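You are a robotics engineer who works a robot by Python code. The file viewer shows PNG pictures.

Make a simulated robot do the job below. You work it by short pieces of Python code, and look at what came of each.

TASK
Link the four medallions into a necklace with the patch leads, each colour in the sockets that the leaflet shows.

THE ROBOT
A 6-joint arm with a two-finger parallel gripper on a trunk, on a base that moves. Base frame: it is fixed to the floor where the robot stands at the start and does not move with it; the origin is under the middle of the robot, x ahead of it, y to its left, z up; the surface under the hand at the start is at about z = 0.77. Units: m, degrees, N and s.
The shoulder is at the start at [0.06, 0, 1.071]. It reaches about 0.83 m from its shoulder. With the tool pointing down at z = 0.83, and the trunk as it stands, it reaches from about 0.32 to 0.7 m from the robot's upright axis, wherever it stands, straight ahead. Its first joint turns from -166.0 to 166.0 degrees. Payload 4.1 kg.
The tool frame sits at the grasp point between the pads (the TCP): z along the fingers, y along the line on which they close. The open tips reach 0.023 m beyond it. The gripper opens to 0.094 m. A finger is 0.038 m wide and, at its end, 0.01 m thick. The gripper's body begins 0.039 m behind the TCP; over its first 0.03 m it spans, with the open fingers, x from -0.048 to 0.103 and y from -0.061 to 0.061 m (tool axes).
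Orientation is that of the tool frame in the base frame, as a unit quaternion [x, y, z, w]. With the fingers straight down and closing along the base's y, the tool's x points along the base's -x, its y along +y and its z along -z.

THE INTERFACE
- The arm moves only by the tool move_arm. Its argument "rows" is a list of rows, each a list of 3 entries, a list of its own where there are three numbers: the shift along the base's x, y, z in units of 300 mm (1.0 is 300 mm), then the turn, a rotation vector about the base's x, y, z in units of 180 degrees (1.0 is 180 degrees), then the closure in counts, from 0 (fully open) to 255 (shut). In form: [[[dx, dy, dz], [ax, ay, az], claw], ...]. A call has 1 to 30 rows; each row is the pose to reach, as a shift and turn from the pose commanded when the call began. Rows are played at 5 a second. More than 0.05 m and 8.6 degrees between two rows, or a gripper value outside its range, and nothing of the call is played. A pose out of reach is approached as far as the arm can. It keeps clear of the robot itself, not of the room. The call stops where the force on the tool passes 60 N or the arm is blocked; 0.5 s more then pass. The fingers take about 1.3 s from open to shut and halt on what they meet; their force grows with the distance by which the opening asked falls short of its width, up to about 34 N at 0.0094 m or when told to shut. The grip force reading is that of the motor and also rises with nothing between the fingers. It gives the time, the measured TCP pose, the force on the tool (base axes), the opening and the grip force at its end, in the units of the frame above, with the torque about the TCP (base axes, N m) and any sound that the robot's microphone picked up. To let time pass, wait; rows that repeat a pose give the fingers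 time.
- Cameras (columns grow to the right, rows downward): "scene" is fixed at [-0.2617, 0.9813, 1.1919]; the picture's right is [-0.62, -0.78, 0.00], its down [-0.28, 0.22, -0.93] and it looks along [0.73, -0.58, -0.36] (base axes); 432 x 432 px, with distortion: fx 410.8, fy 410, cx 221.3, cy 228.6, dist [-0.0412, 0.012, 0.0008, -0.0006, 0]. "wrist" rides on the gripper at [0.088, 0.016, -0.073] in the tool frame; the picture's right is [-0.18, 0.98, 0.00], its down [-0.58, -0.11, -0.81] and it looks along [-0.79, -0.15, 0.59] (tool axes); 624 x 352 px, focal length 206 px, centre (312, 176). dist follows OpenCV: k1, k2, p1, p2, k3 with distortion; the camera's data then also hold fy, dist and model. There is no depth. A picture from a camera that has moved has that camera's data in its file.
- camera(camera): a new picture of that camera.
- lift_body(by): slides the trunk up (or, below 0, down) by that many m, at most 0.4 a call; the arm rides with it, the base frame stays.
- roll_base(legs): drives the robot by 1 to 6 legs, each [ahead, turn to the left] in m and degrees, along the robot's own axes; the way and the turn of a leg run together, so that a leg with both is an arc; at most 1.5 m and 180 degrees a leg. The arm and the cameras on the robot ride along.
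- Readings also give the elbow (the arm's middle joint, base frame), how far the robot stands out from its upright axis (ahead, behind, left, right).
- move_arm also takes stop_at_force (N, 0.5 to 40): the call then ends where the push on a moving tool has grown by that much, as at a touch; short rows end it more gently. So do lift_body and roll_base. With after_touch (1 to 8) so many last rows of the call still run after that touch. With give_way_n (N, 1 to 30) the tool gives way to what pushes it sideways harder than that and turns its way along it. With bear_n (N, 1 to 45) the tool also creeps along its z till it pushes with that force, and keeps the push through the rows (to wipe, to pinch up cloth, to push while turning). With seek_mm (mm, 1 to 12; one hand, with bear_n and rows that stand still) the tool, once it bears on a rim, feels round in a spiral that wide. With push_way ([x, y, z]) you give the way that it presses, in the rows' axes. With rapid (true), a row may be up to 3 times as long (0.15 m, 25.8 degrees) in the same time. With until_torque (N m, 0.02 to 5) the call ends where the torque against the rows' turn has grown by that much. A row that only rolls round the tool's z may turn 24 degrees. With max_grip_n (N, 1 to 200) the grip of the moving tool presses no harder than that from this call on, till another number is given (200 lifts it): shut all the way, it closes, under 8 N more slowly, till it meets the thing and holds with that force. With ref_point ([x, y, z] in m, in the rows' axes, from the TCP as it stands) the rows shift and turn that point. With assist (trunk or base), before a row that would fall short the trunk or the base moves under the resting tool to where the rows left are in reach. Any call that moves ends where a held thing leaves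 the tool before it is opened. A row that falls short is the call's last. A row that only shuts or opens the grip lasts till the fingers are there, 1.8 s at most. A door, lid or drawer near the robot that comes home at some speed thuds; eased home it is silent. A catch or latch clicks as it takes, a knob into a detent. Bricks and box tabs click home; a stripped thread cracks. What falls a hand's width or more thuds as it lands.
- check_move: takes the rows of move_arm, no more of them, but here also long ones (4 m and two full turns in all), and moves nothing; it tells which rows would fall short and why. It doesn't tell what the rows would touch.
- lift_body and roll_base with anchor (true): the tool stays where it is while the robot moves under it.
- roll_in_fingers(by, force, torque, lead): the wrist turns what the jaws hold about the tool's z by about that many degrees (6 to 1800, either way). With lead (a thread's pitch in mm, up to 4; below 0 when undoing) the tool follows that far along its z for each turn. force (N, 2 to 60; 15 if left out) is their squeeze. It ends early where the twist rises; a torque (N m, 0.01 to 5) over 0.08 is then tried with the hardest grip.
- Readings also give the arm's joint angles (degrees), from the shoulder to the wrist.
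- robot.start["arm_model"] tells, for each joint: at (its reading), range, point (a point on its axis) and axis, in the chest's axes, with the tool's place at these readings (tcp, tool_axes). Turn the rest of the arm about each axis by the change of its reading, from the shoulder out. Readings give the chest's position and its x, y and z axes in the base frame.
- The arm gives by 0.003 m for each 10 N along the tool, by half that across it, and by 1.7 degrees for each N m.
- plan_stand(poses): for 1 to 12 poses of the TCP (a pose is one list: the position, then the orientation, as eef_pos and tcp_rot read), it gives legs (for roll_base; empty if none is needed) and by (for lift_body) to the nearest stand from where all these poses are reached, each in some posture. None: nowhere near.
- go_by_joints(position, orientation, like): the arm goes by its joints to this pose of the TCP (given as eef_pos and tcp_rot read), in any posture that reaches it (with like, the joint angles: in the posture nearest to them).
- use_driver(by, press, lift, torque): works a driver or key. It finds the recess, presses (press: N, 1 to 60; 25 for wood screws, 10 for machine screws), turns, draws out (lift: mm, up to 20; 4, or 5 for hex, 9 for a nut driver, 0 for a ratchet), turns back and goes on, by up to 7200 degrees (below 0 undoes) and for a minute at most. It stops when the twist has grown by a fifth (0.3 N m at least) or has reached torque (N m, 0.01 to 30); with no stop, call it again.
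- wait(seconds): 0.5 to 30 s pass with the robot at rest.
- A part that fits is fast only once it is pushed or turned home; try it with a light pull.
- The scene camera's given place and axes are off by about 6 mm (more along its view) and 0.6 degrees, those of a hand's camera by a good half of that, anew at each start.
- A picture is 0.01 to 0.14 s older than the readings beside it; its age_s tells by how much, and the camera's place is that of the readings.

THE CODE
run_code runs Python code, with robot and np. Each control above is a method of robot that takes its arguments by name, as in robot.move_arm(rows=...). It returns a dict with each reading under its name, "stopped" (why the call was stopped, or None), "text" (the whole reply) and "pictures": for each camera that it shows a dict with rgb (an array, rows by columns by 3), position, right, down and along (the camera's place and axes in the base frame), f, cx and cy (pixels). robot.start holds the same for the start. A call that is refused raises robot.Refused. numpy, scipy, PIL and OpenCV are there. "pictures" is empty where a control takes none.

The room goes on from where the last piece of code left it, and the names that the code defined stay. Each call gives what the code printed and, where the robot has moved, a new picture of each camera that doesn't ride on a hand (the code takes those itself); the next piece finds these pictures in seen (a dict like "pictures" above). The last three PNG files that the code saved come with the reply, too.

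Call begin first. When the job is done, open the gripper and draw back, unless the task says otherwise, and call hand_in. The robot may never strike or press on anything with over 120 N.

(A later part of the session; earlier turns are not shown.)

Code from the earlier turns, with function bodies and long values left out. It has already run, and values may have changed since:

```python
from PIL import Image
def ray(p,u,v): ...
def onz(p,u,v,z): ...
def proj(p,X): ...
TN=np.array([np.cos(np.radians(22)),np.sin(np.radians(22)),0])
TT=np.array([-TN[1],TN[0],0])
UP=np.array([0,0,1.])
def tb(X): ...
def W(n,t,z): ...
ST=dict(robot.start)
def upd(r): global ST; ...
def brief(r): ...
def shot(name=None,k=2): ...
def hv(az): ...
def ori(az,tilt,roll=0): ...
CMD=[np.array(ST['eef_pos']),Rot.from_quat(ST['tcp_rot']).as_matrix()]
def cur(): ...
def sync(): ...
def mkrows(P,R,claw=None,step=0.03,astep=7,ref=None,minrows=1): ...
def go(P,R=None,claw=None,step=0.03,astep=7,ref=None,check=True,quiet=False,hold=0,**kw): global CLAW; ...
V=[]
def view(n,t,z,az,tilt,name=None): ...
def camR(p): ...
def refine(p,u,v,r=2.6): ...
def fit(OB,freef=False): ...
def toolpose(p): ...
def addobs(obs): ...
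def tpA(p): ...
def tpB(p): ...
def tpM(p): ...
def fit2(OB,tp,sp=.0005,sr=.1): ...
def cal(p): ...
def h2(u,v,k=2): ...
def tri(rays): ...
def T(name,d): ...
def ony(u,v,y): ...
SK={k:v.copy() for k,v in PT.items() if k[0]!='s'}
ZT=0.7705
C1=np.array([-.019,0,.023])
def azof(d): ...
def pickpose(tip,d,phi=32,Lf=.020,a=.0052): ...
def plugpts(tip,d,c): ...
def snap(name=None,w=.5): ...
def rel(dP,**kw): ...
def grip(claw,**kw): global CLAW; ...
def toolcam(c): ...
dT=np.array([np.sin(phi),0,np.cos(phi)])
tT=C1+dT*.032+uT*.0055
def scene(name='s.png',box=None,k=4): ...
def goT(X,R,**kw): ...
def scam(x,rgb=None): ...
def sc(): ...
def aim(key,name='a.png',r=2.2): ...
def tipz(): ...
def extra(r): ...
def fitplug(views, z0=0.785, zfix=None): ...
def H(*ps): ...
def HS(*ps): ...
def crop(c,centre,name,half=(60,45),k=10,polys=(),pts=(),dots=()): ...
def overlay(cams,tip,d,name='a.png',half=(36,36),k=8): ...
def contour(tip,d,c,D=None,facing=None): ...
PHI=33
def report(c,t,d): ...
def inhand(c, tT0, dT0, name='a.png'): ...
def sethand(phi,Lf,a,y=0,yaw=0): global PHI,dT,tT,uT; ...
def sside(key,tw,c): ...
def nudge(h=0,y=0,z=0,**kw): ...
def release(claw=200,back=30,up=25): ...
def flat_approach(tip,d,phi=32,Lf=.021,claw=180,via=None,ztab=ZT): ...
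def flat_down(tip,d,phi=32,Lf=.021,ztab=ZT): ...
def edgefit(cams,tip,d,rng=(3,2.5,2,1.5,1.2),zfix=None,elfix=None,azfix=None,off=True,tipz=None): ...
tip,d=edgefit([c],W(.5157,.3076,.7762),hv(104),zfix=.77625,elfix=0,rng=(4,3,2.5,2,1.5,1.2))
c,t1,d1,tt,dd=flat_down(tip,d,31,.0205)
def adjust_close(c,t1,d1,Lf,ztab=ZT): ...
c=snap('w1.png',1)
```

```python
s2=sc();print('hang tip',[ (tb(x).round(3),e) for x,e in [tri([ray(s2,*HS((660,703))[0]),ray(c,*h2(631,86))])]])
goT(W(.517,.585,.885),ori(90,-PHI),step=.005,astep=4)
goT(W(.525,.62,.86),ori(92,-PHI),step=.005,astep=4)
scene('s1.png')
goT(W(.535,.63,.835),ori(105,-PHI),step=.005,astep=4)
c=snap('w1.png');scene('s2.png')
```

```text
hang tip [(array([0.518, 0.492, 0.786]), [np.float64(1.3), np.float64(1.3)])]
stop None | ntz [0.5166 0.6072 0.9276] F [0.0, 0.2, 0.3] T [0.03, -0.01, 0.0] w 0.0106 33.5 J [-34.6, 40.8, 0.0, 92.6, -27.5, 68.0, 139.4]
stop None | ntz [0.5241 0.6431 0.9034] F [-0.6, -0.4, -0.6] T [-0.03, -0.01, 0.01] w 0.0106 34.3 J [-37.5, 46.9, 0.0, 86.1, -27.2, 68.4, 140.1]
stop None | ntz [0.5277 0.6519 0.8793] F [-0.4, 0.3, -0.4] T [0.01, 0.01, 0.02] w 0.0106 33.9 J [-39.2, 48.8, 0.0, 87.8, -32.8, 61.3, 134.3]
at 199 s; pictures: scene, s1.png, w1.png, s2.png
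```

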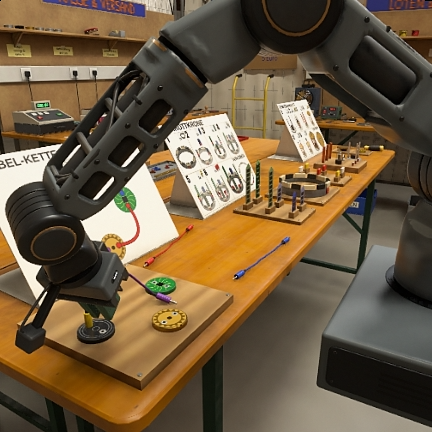

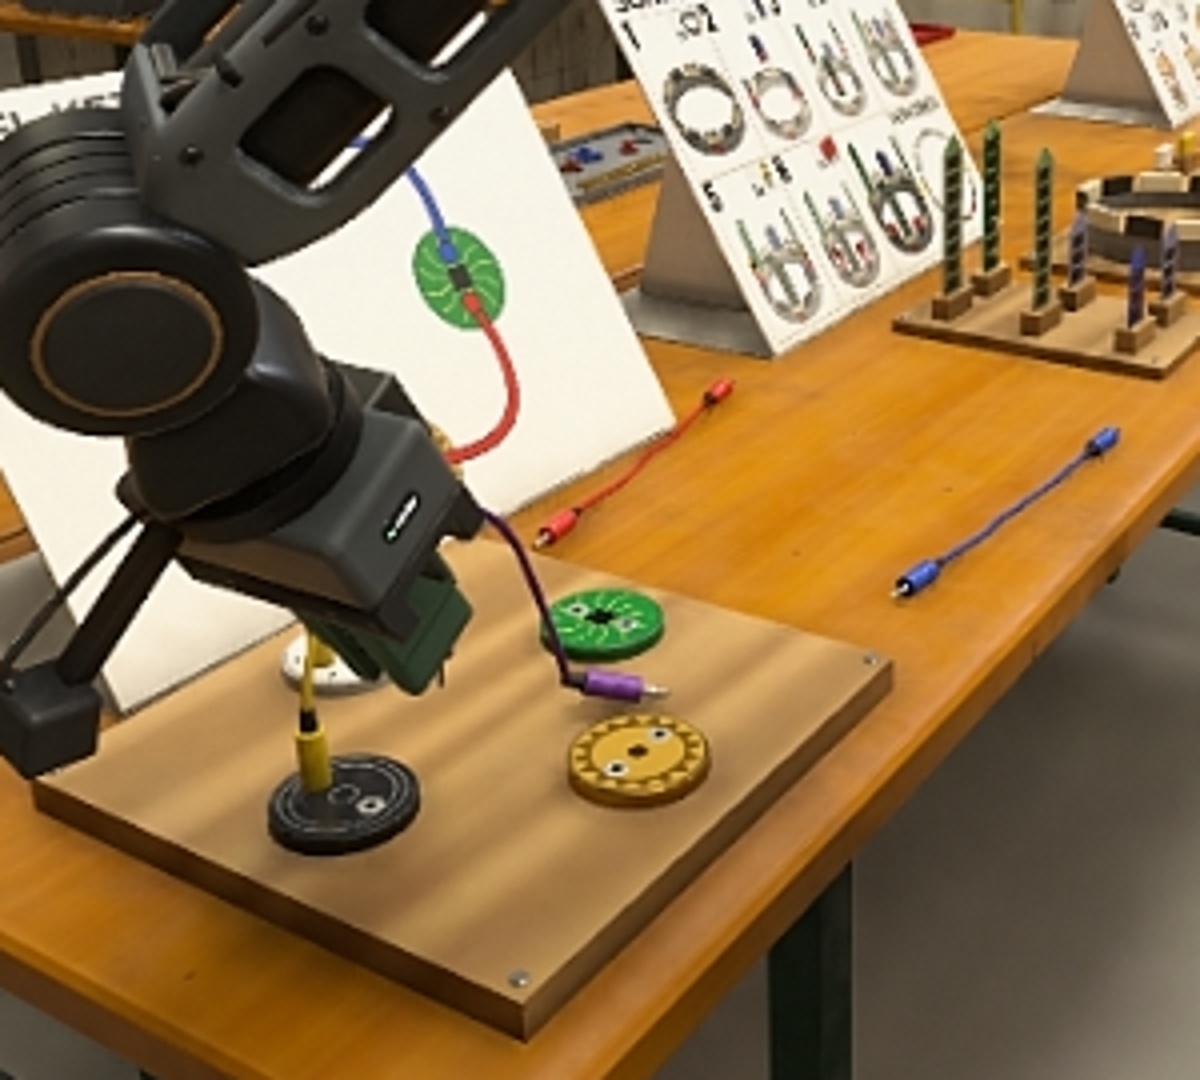

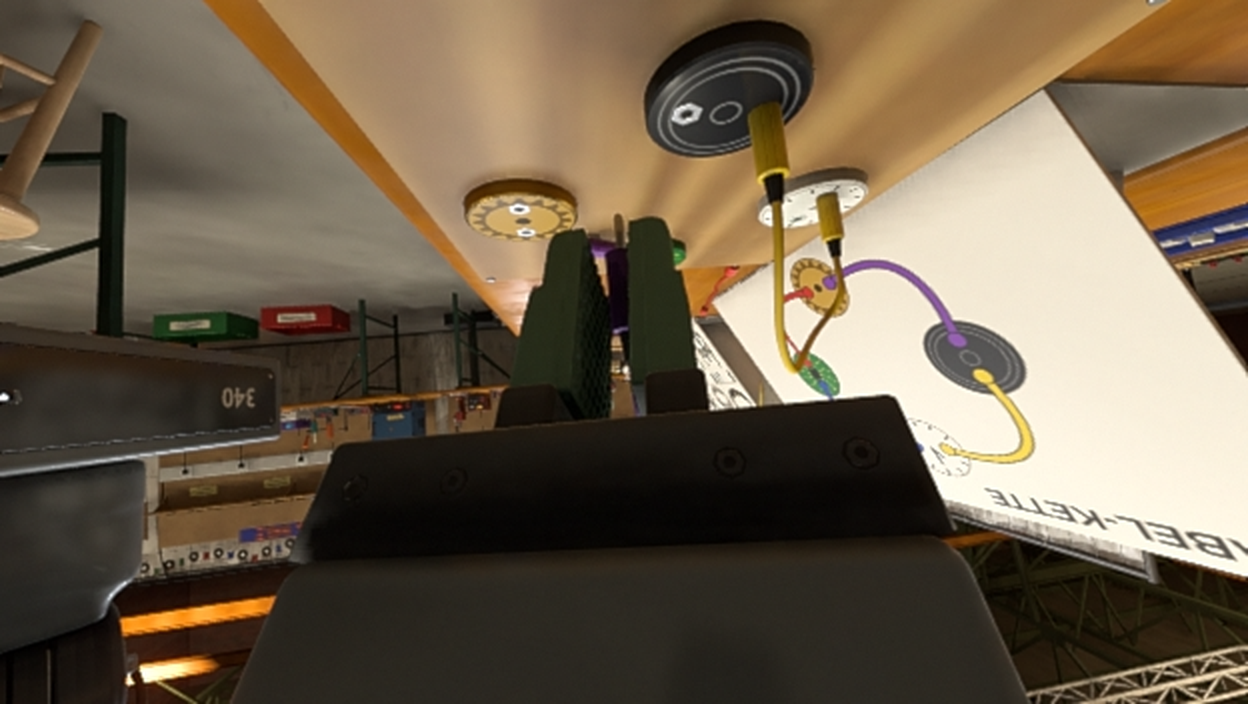

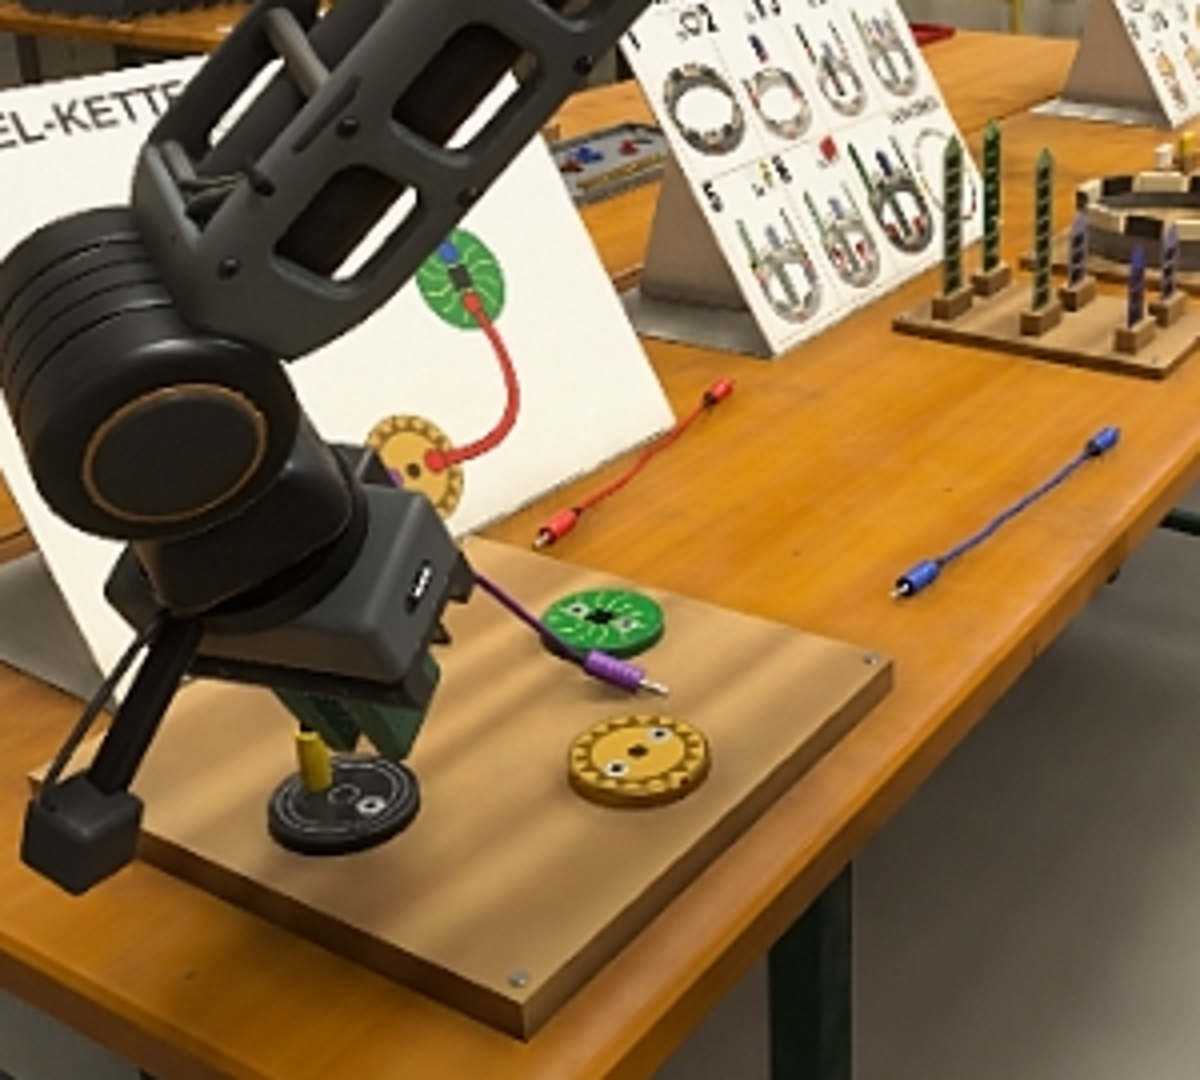

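```python
s2=sc()
uv=refine(s2,*proj(s2,SK['KN'])[0],1.6);print('KN from scene',tb(onz(s2,*uv,.7955)).round(4),tb(SK['KN']).round(4))
Rins=ori(103,-PHI)
goT(SK['KN']+UP*.02+TT*.004-TN*.008,Rins,step=.005,astep=4)
goT(SK['KN']+UP*.006,Rins,step=.003)
c,X,tw=aim('KN','b.png');sside('KN',tw,c);Image.fromarray(c['rgb']).resize((1248,704),Image.LANCZOS).save('w1.png')
```

```text
KN from scene [0.5637 0.6256 0.7955] [0.5645 0.6253 0.7955]
stop None | ntz [0.5494 0.6515 0.8576] F [0.2, 0.4, -0.5] T [-0.01, 0.0, -0.01] w 0.0106 33.9 J [-37.4, 54.2, 0.0, 81.4, -32.3, 62.3, 134.0]
stop None | ntz [0.5592 0.6468 0.843 ] F [-0.4, 0.5, 0.2] T [-0.03, -0.02, -0.02] w 0.0106 34.5 J [-36.6, 56.6, 0.0, 79.4, -32.7, 61.7, 133.7]
hole px pred [309.  100.1] seen [308.7 100.3] | seen-model: h -0.3 y -0.2 | tip-model: h 0.7 y -0.6 z 4.6 axis [ 0.002 -0.001 -1.   ]
at 203 s; pictures: scene, b.png, s.png, w1.png
```

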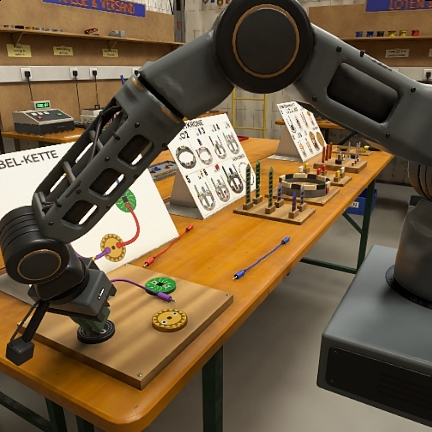

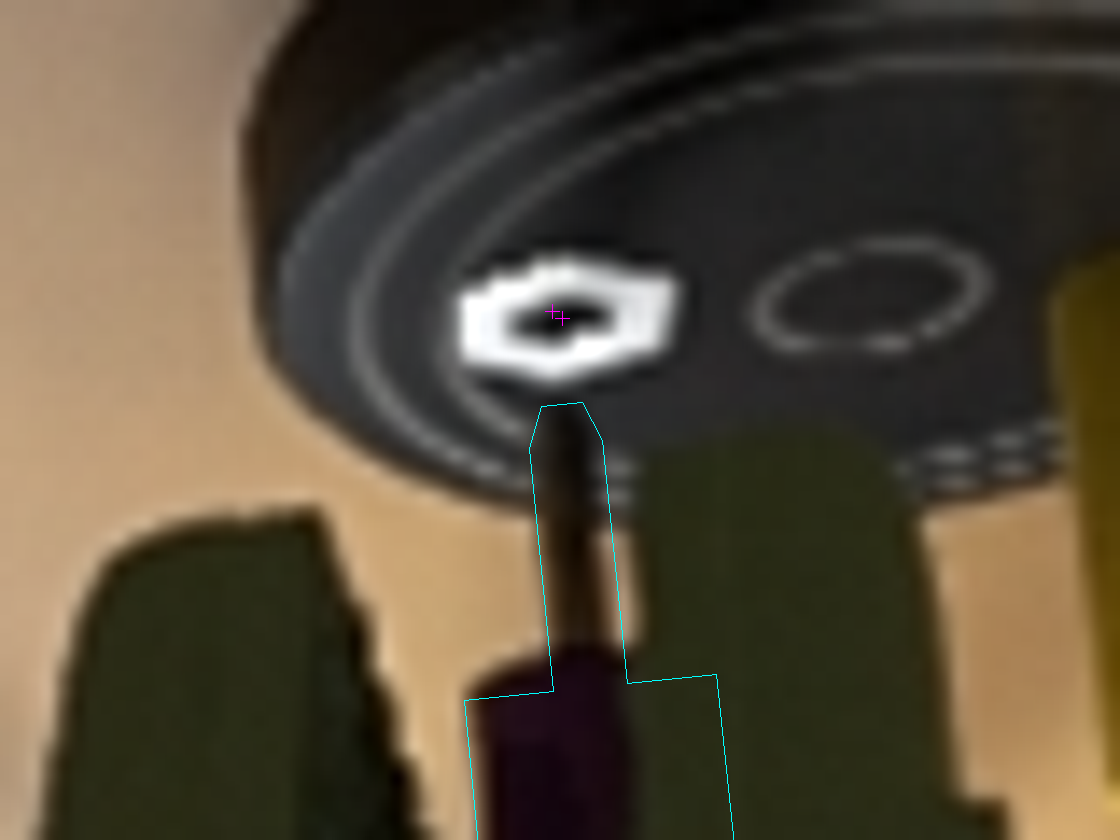

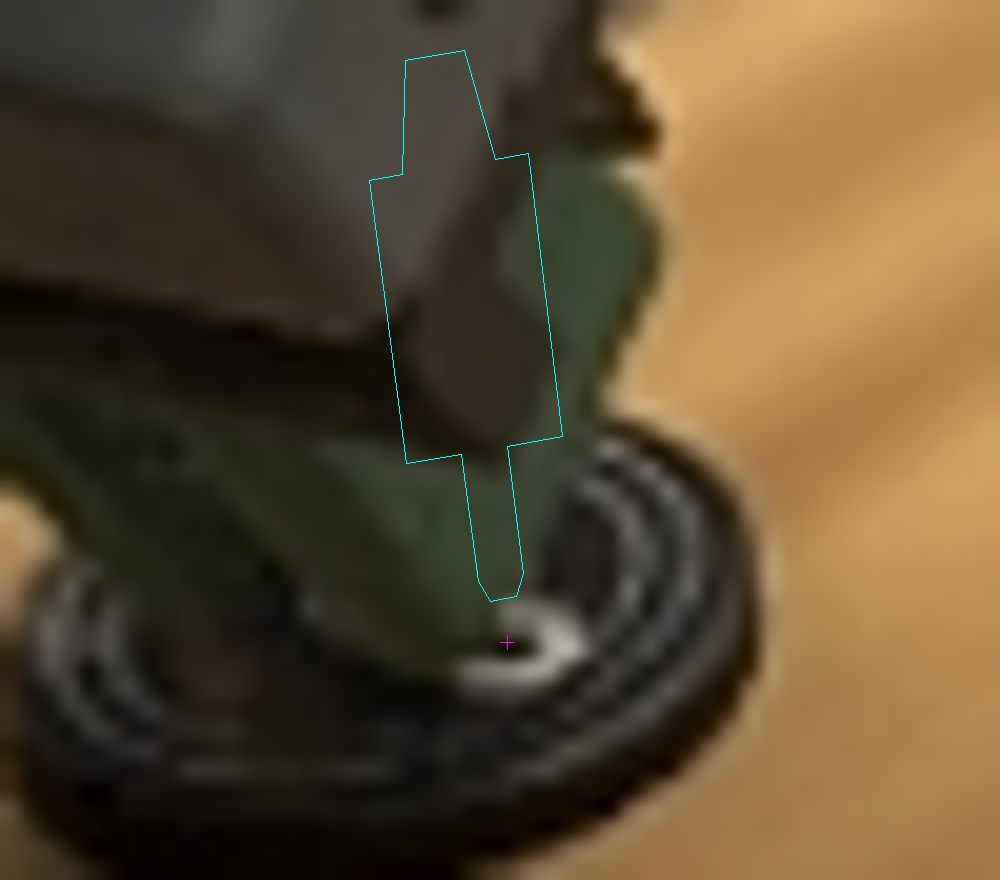

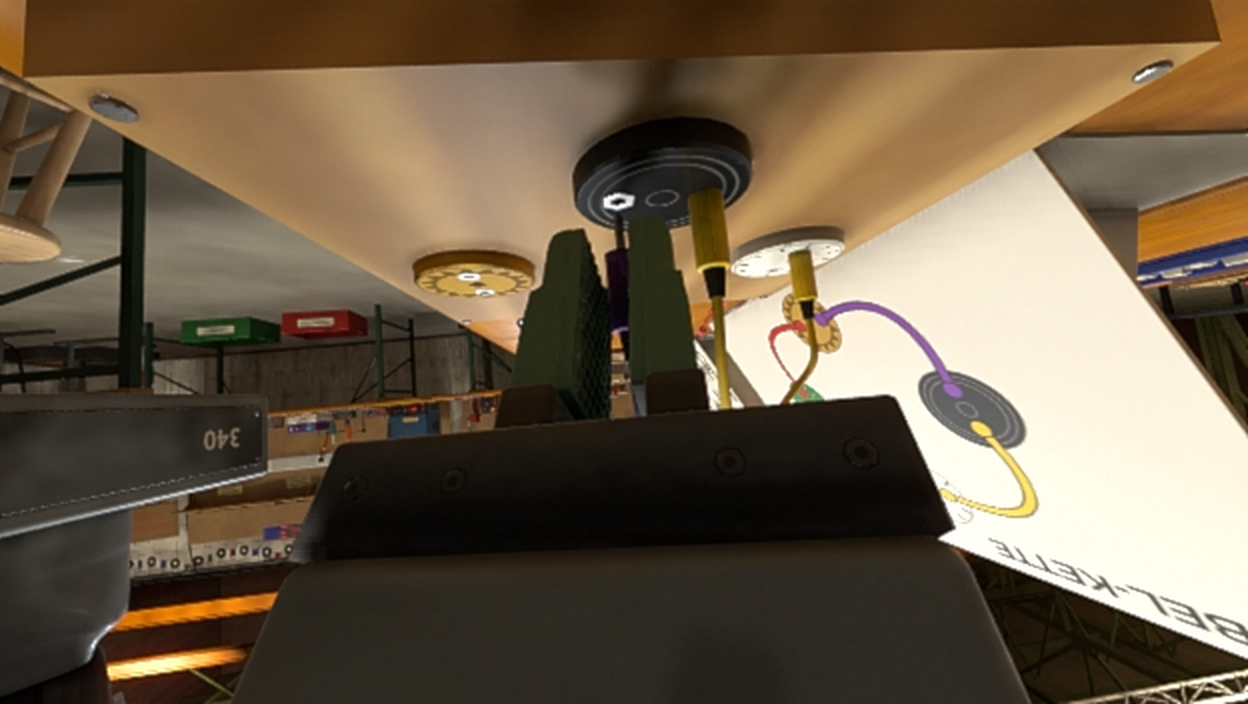

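```python
def enter(key):
    r_=rel(-UP*(tipz()+.008),step=.001,stop_at_force=4);extra(r_);z=tipz();print('tip z',z)
    c,X,tw=aim(key,'a.png');brief(ST)
    return (tw-SK[key])[2]
def home(key):
    z=(CMD[0]+CMD[1]@tT)[2]-.7955
    r_=rel(-UP*(z+.0185),step=.001,stop_at_force=18);extra(r_);print('tip z',tipz())
    c,X,tw=aim(key,'b.png');sside(key,tw,c);brief(ST);extra(ST)
nudge(-.7,.4,-1,hold=1)
z=enter('KN')
if z<-.0028: home('KN')
```

```text
stop None | ntz [0.5588 0.6466 0.842 ] F [-0.2, -0.4, -0.5] T [-0.01, -0.01, 0.0] w 0.0106 34.2 J [-36.5, 56.7, 0.0, 79.5, -32.8, 61.5, 133.8]
stop stopped in row 11: the force on the tool changed by as much as was asked; the commanded pose now lies on the row's line, as far along as the tool got | ntz [0.5581 0.6473 0.8365] F [0.7, 1.1, -0.7] T [0.01, -0.02, 0.0] w 0.0106 33.9 J [-36.5, 57.6, 0.0, 79.2, -33.2, 60.7, 134.2]
   > stopped in row 11: the force on the tool changed by as much as was asked; the commanded pose now lies on the row's line, as far along as the tool got
tip z -0.0027879426960323306
hole px pred [309.  110.9] seen [309.1 113.5] | seen-model: h -4.3 y -0.7 | tip-model: h 0.2 y 0.1 z -3.0 axis [ 0.006  0.002 -1.   ]
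stop None | ntz [0.5581 0.6473 0.8365] F [-0.1, 0.3, -0.5] T [-0.01, 0.0, 0.03] w 0.0106 34.3 J [-36.5, 57.6, 0.0, 79.2, -33.1, 60.7, 134.2]
stop None | ntz [0.5599 0.6473 0.8248] F [-1.3, -2.8, 11.8] T [-0.25, -0.17, -0.04] w 0.0106 34.2 J [-36.6, 59.4, 0.0, 77.9, -33.6, 60.9, 134.6]
   > heard: snap
tip z -0.014238024259664472
hole px pred [310.1 126.3] seen [311.3 122.8] | seen-model: h 6.2 y 1.8 | tip-model: h -0.6 y 0.3 z -13.9 axis [ 0.004 -0.01  -1.   ]
stop None | ntz [0.5599 0.6473 0.8248] F [-0.4, -2.3, 11.4] T [-0.27, -0.18, -0.04] w 0.0106 34.1 J [-36.6, 59.5, 0.0, 77.9, -33.6, 60.9, 134.6]
   > mean force: [-0.44, -2.11, 11.95]
at 211 s; pictures: scene, a.png, b.png, s.png
```

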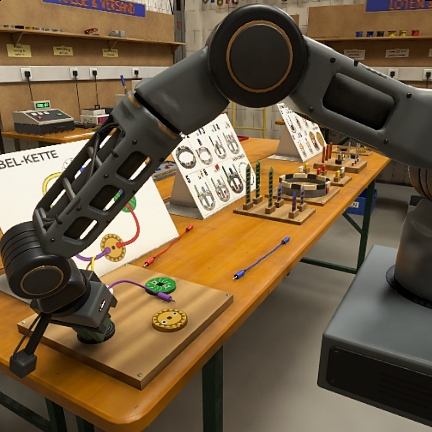

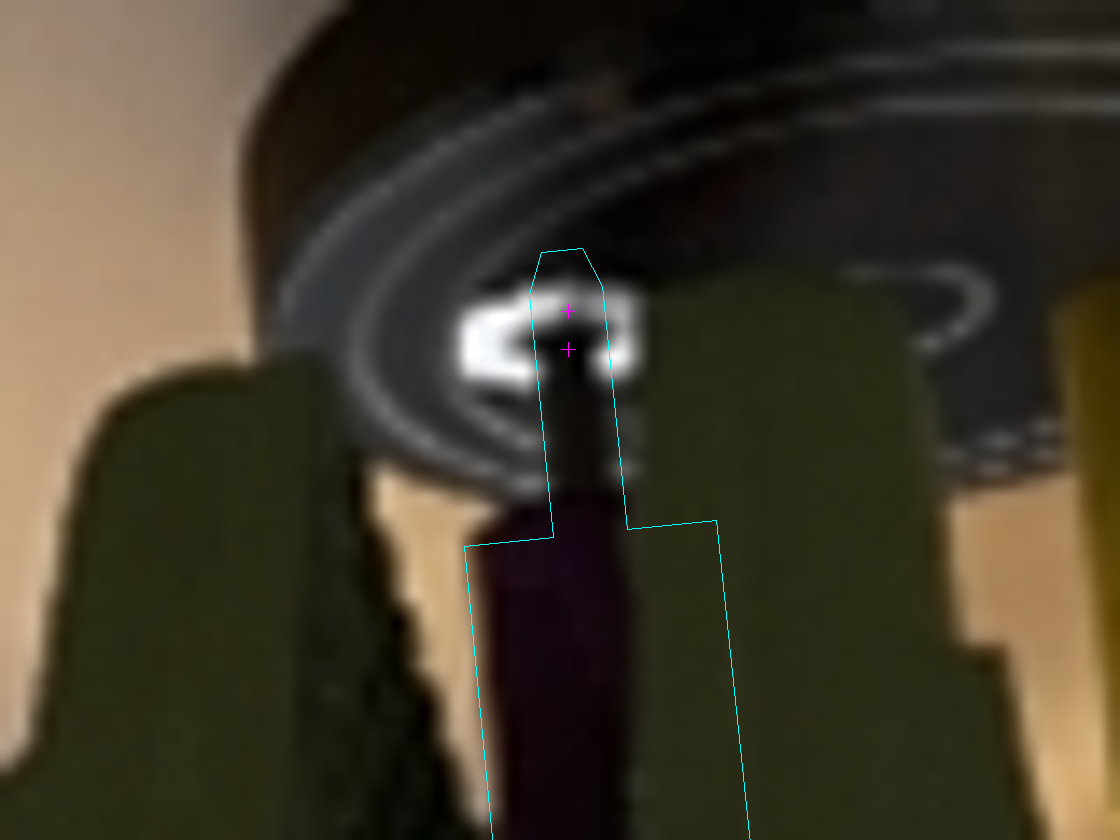

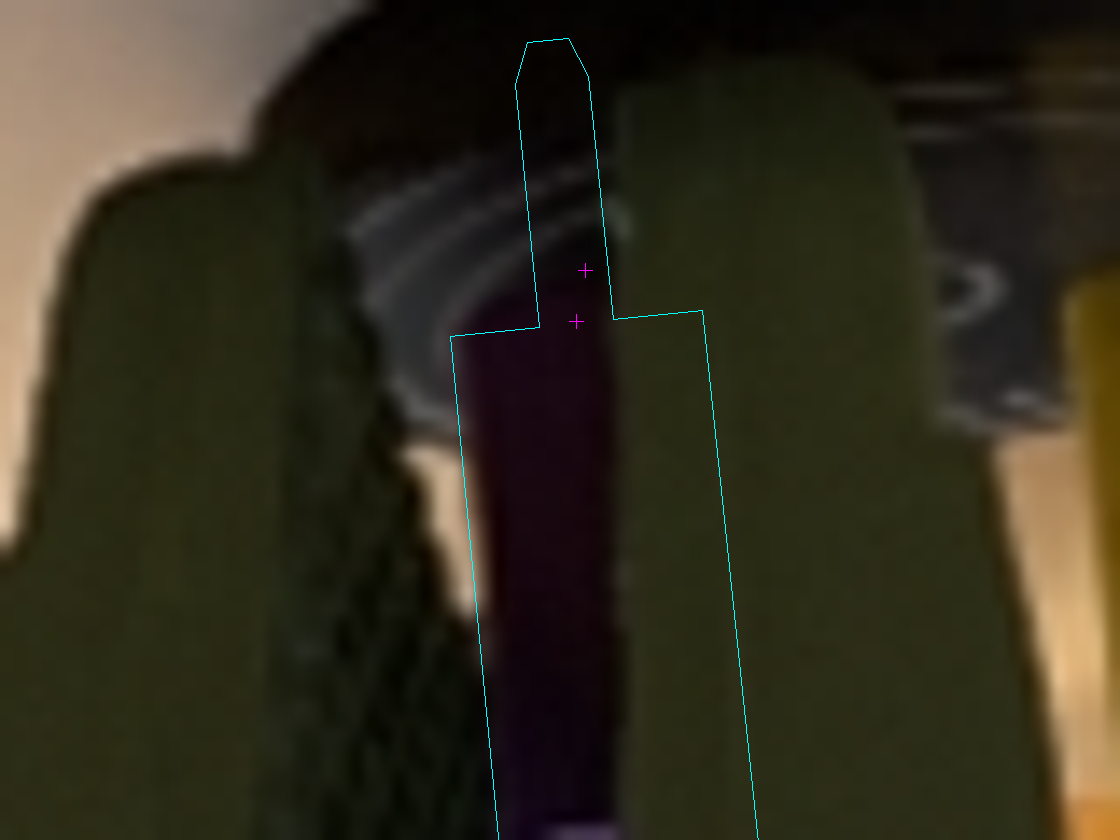

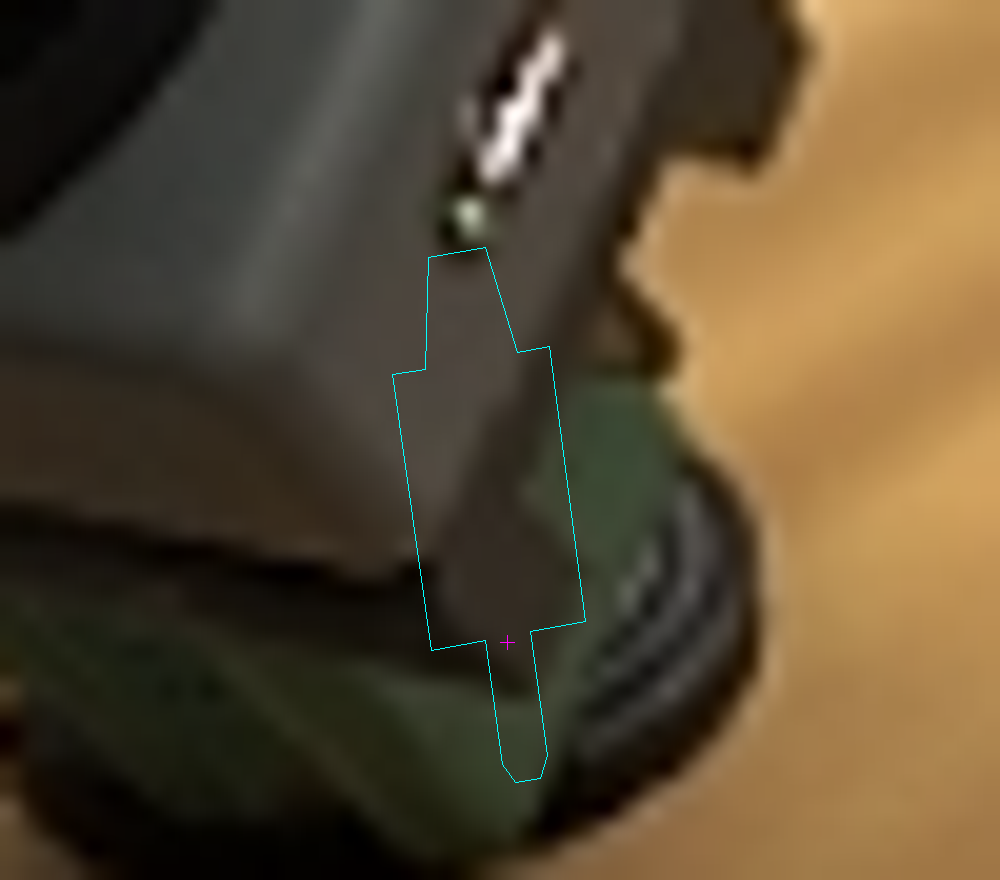

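```python
release(208,back=35,up=25)
c=snap('w1.png');scene('s1.png')
rel(UP*.10-TN*.03,quiet=True)
go(W(.48,.55,.96),ori(140,0),quiet=True)
scene('s2.png')
```

```text
[0.55, -0.39, 2.8] -0.014329534066090943
stop None | ntz [0.5584 0.6475 0.8237] F [0.1, 0.4, 1.2] T [0.05, -0.01, 0.02] w 0.0178 0.1 J [-36.6, 59.1, 0.0, 78.6, -33.4, 60.4, 134.5]
stop None | ntz [0.5567 0.6553 0.8305] F [0.0, 0.1, 0.5] T [0.01, 0.01, -0.01] w 0.0177 0.0 J [-37.5, 58.8, 0.0, 77.7, -32.7, 61.7, 134.5]
stop None | ntz [0.5506 0.6799 0.8482] F [-0.4, 0.2, 0.6] T [-0.01, -0.04, 0.0] w 0.0177 0.0 J [-39.9, 58.4, 0.0, 74.8, -30.8, 65.4, 134.1]
at 219 s; pictures: scene, w1.png, s1.png, s2.png
```

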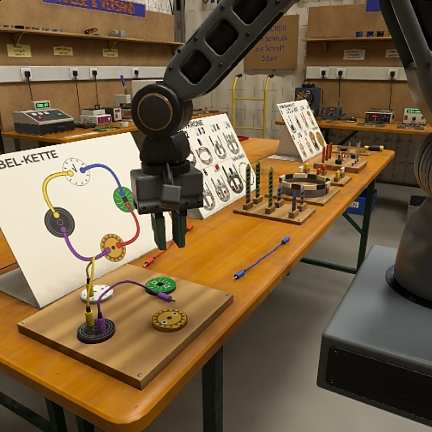

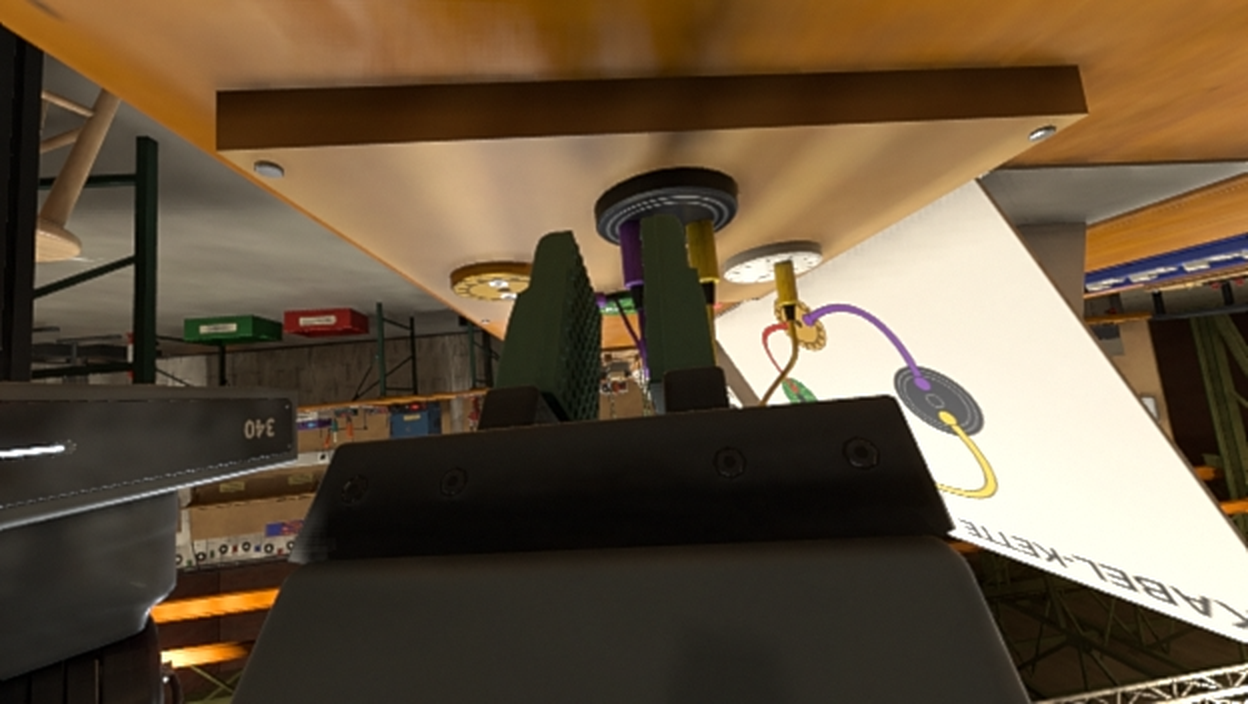

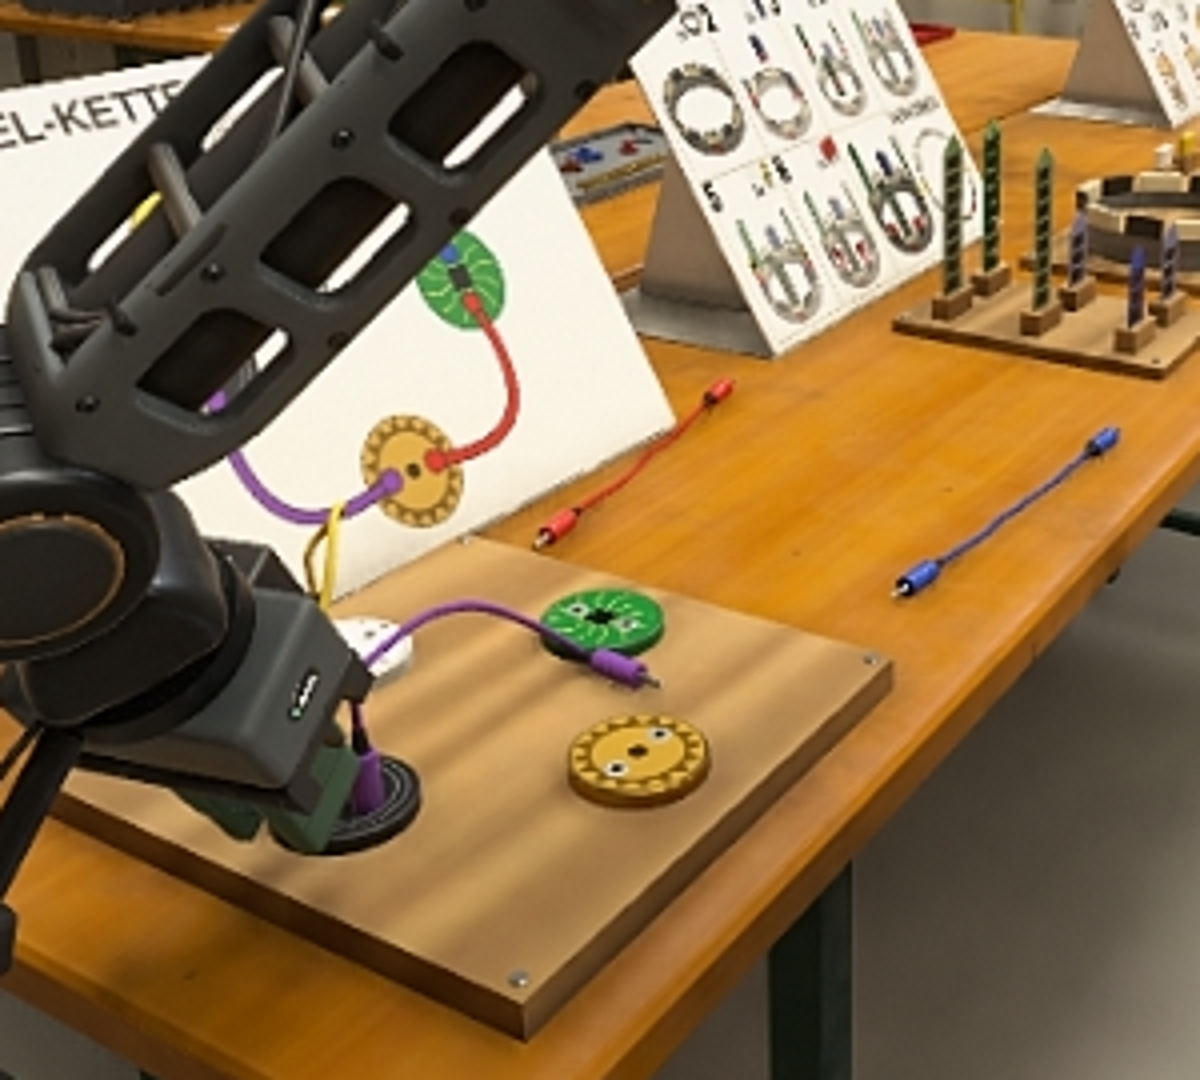

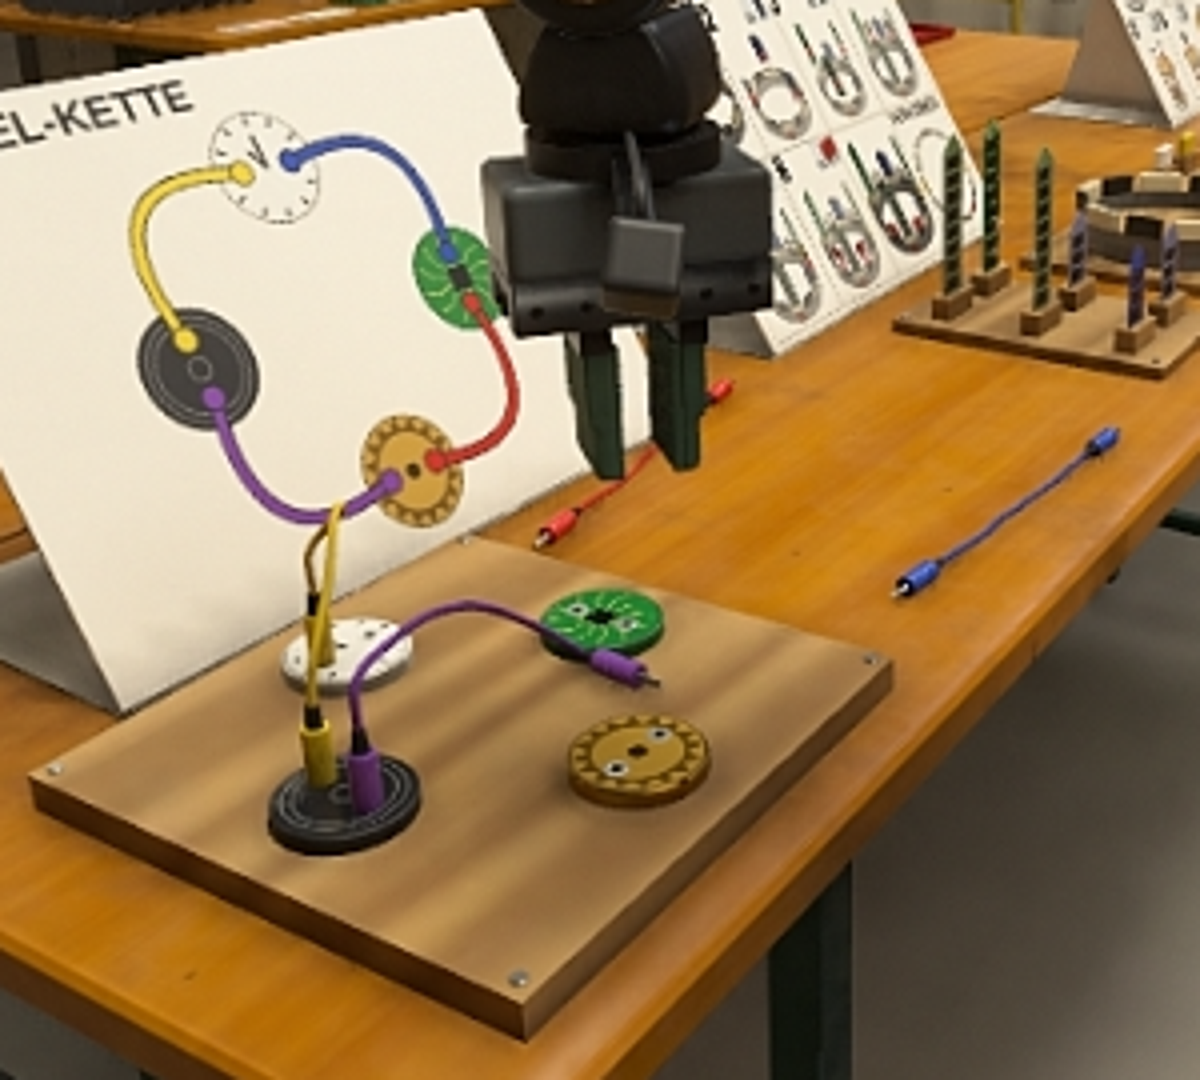

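```python
go(W(.50,.47,.95),ori(220,10),claw=0,quiet=True)
view(.53,.49,.89,225,25,'w1.png');ca=cal(V[-1])
go(W(.54,.44,.90),ori(280,0),quiet=True)
view(.555,.445,.845,290,-18,'w2.png');cb=cal(V[-1]);s2=sc()
```

```text
49 [-15.1, 43.5, 0.0, 93.8, -13.8, 65.1, -21.8]
50 [2.6, 45.1, 0.0, 99.4, 24.0, 45.0, -131.5]
at 228 s; pictures: scene, w1.png, w2.png
```

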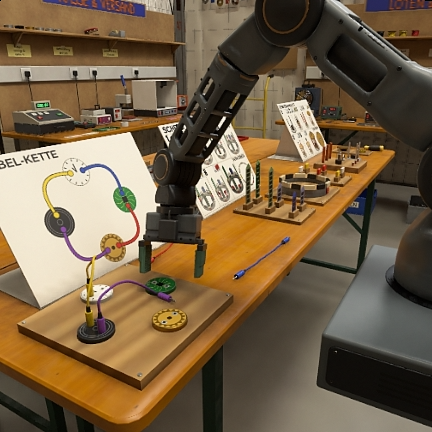

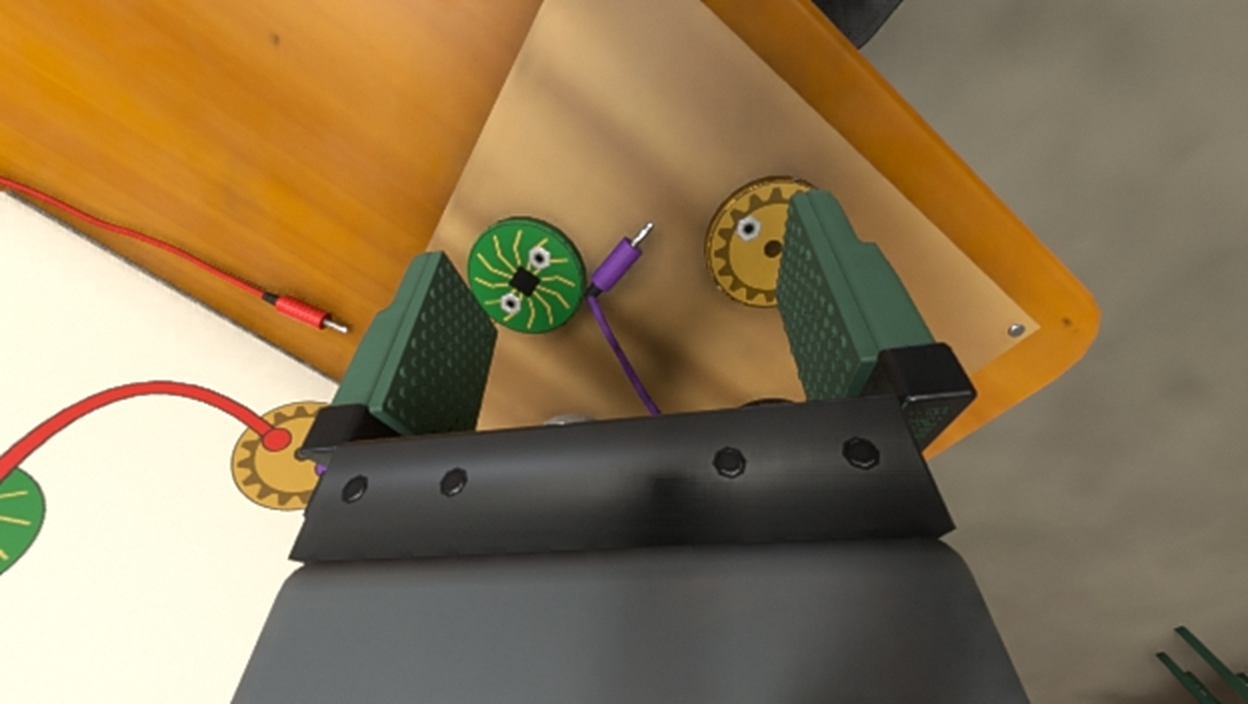

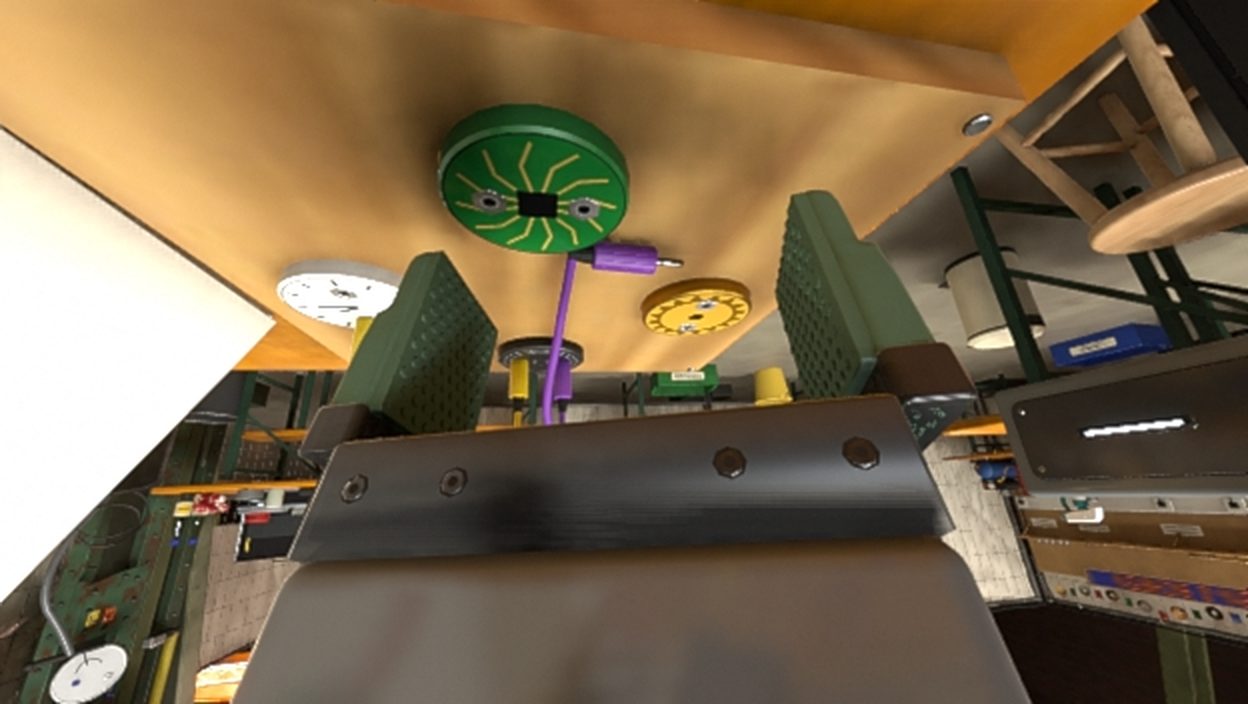

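```python
tip,d=fitplug([(ca,H((652,223),(633,247),(601,283),(590,296)),1),(cb,H((683,263),(656,261),(594,256),(573,255)),1)],z0=.793)
tip,d=edgefit([ca,cb],tip,d)
overlay([ca,cb,s2],tip,d)
Image.fromarray(s2['rgb'][270:345,70:190]).resize((1200,750),Image.BICUBIC).save('s.png')
```

```text
tip [0.5163 0.4904 0.7934] az 175.5 el -0.6 mid [0.5432 0.4883 0.7937] boot [0.5661 0.4865 0.7939] rms 0.88
tip [0.5154 0.4898 0.7964] az 175.5 el 0.7 mid [0.5423 0.4877 0.7961] boot [0.5652 0.4859 0.7958] rms 0.31 [-0.2  0.2 -2.3 -2.9]
at 228 s; pictures: a.png, s.png
```

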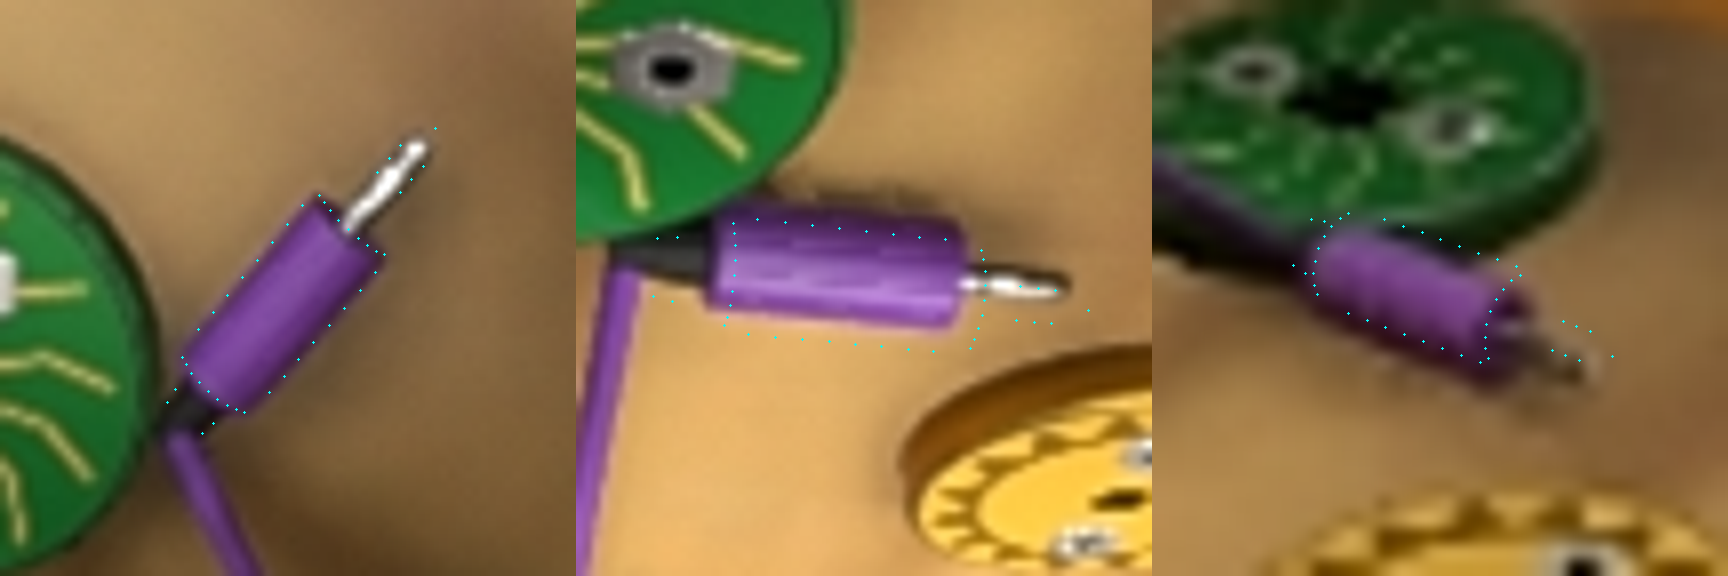

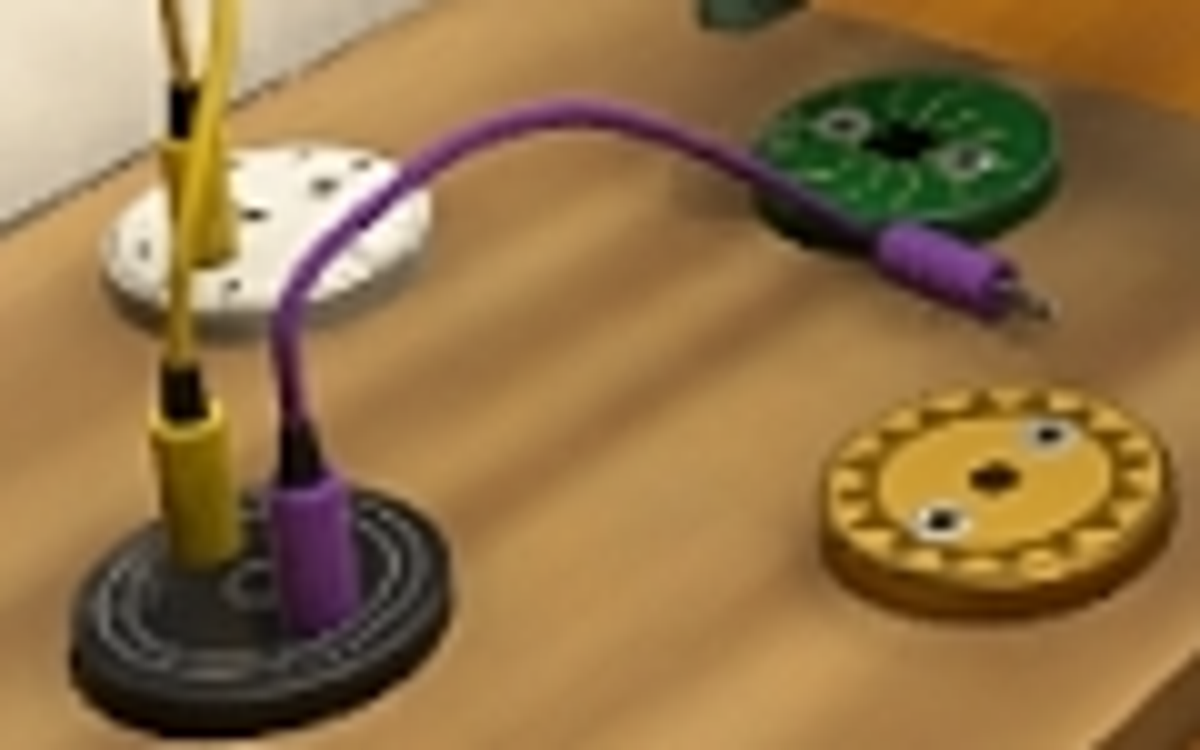

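```python
tip=W(.5163,.4904,.7935);d=hv(175.5)
R=ori(175.5,0);P=tip-d*.0085;P[2]=.8115
go(CMD[0]+UP*.06,quiet=True)
go(P+UP*.08,ori(220,0),quiet=True)
go(P+UP*.03,R,claw=200)
c=snap('w1.png')
t1,d1=edgefit([c],tip,d,zfix=.7933,elfix=0)
overlay([c],t1,d1,'a.png',half=(45,48),k=7);scene('s.png')
print(c['R'].T@(t1-c['P']),c['R'].T@d1)
```

```text
stop None | ntz [0.5243 0.4879 0.8424] F [0.8, 0.2, -0.1] T [0.0, 0.01, 0.0] w 0.02 0.1 J [-10.2, 39.4, 0.0, 109.7, -0.5, 31.0, 14.7]
tip [0.5164 0.489  0.7933] az 174.5 el -0.1 mid [0.5432 0.4864 0.7933] boot [0.5661 0.4842 0.7933] rms 0.18 [0. 0.]
[0.00833525 0.00024927 0.04805526] [9.99807734e-01 1.96082798e-02 9.72808719e-05]
at 234 s; pictures: scene, w1.png, a.png, s.png
```

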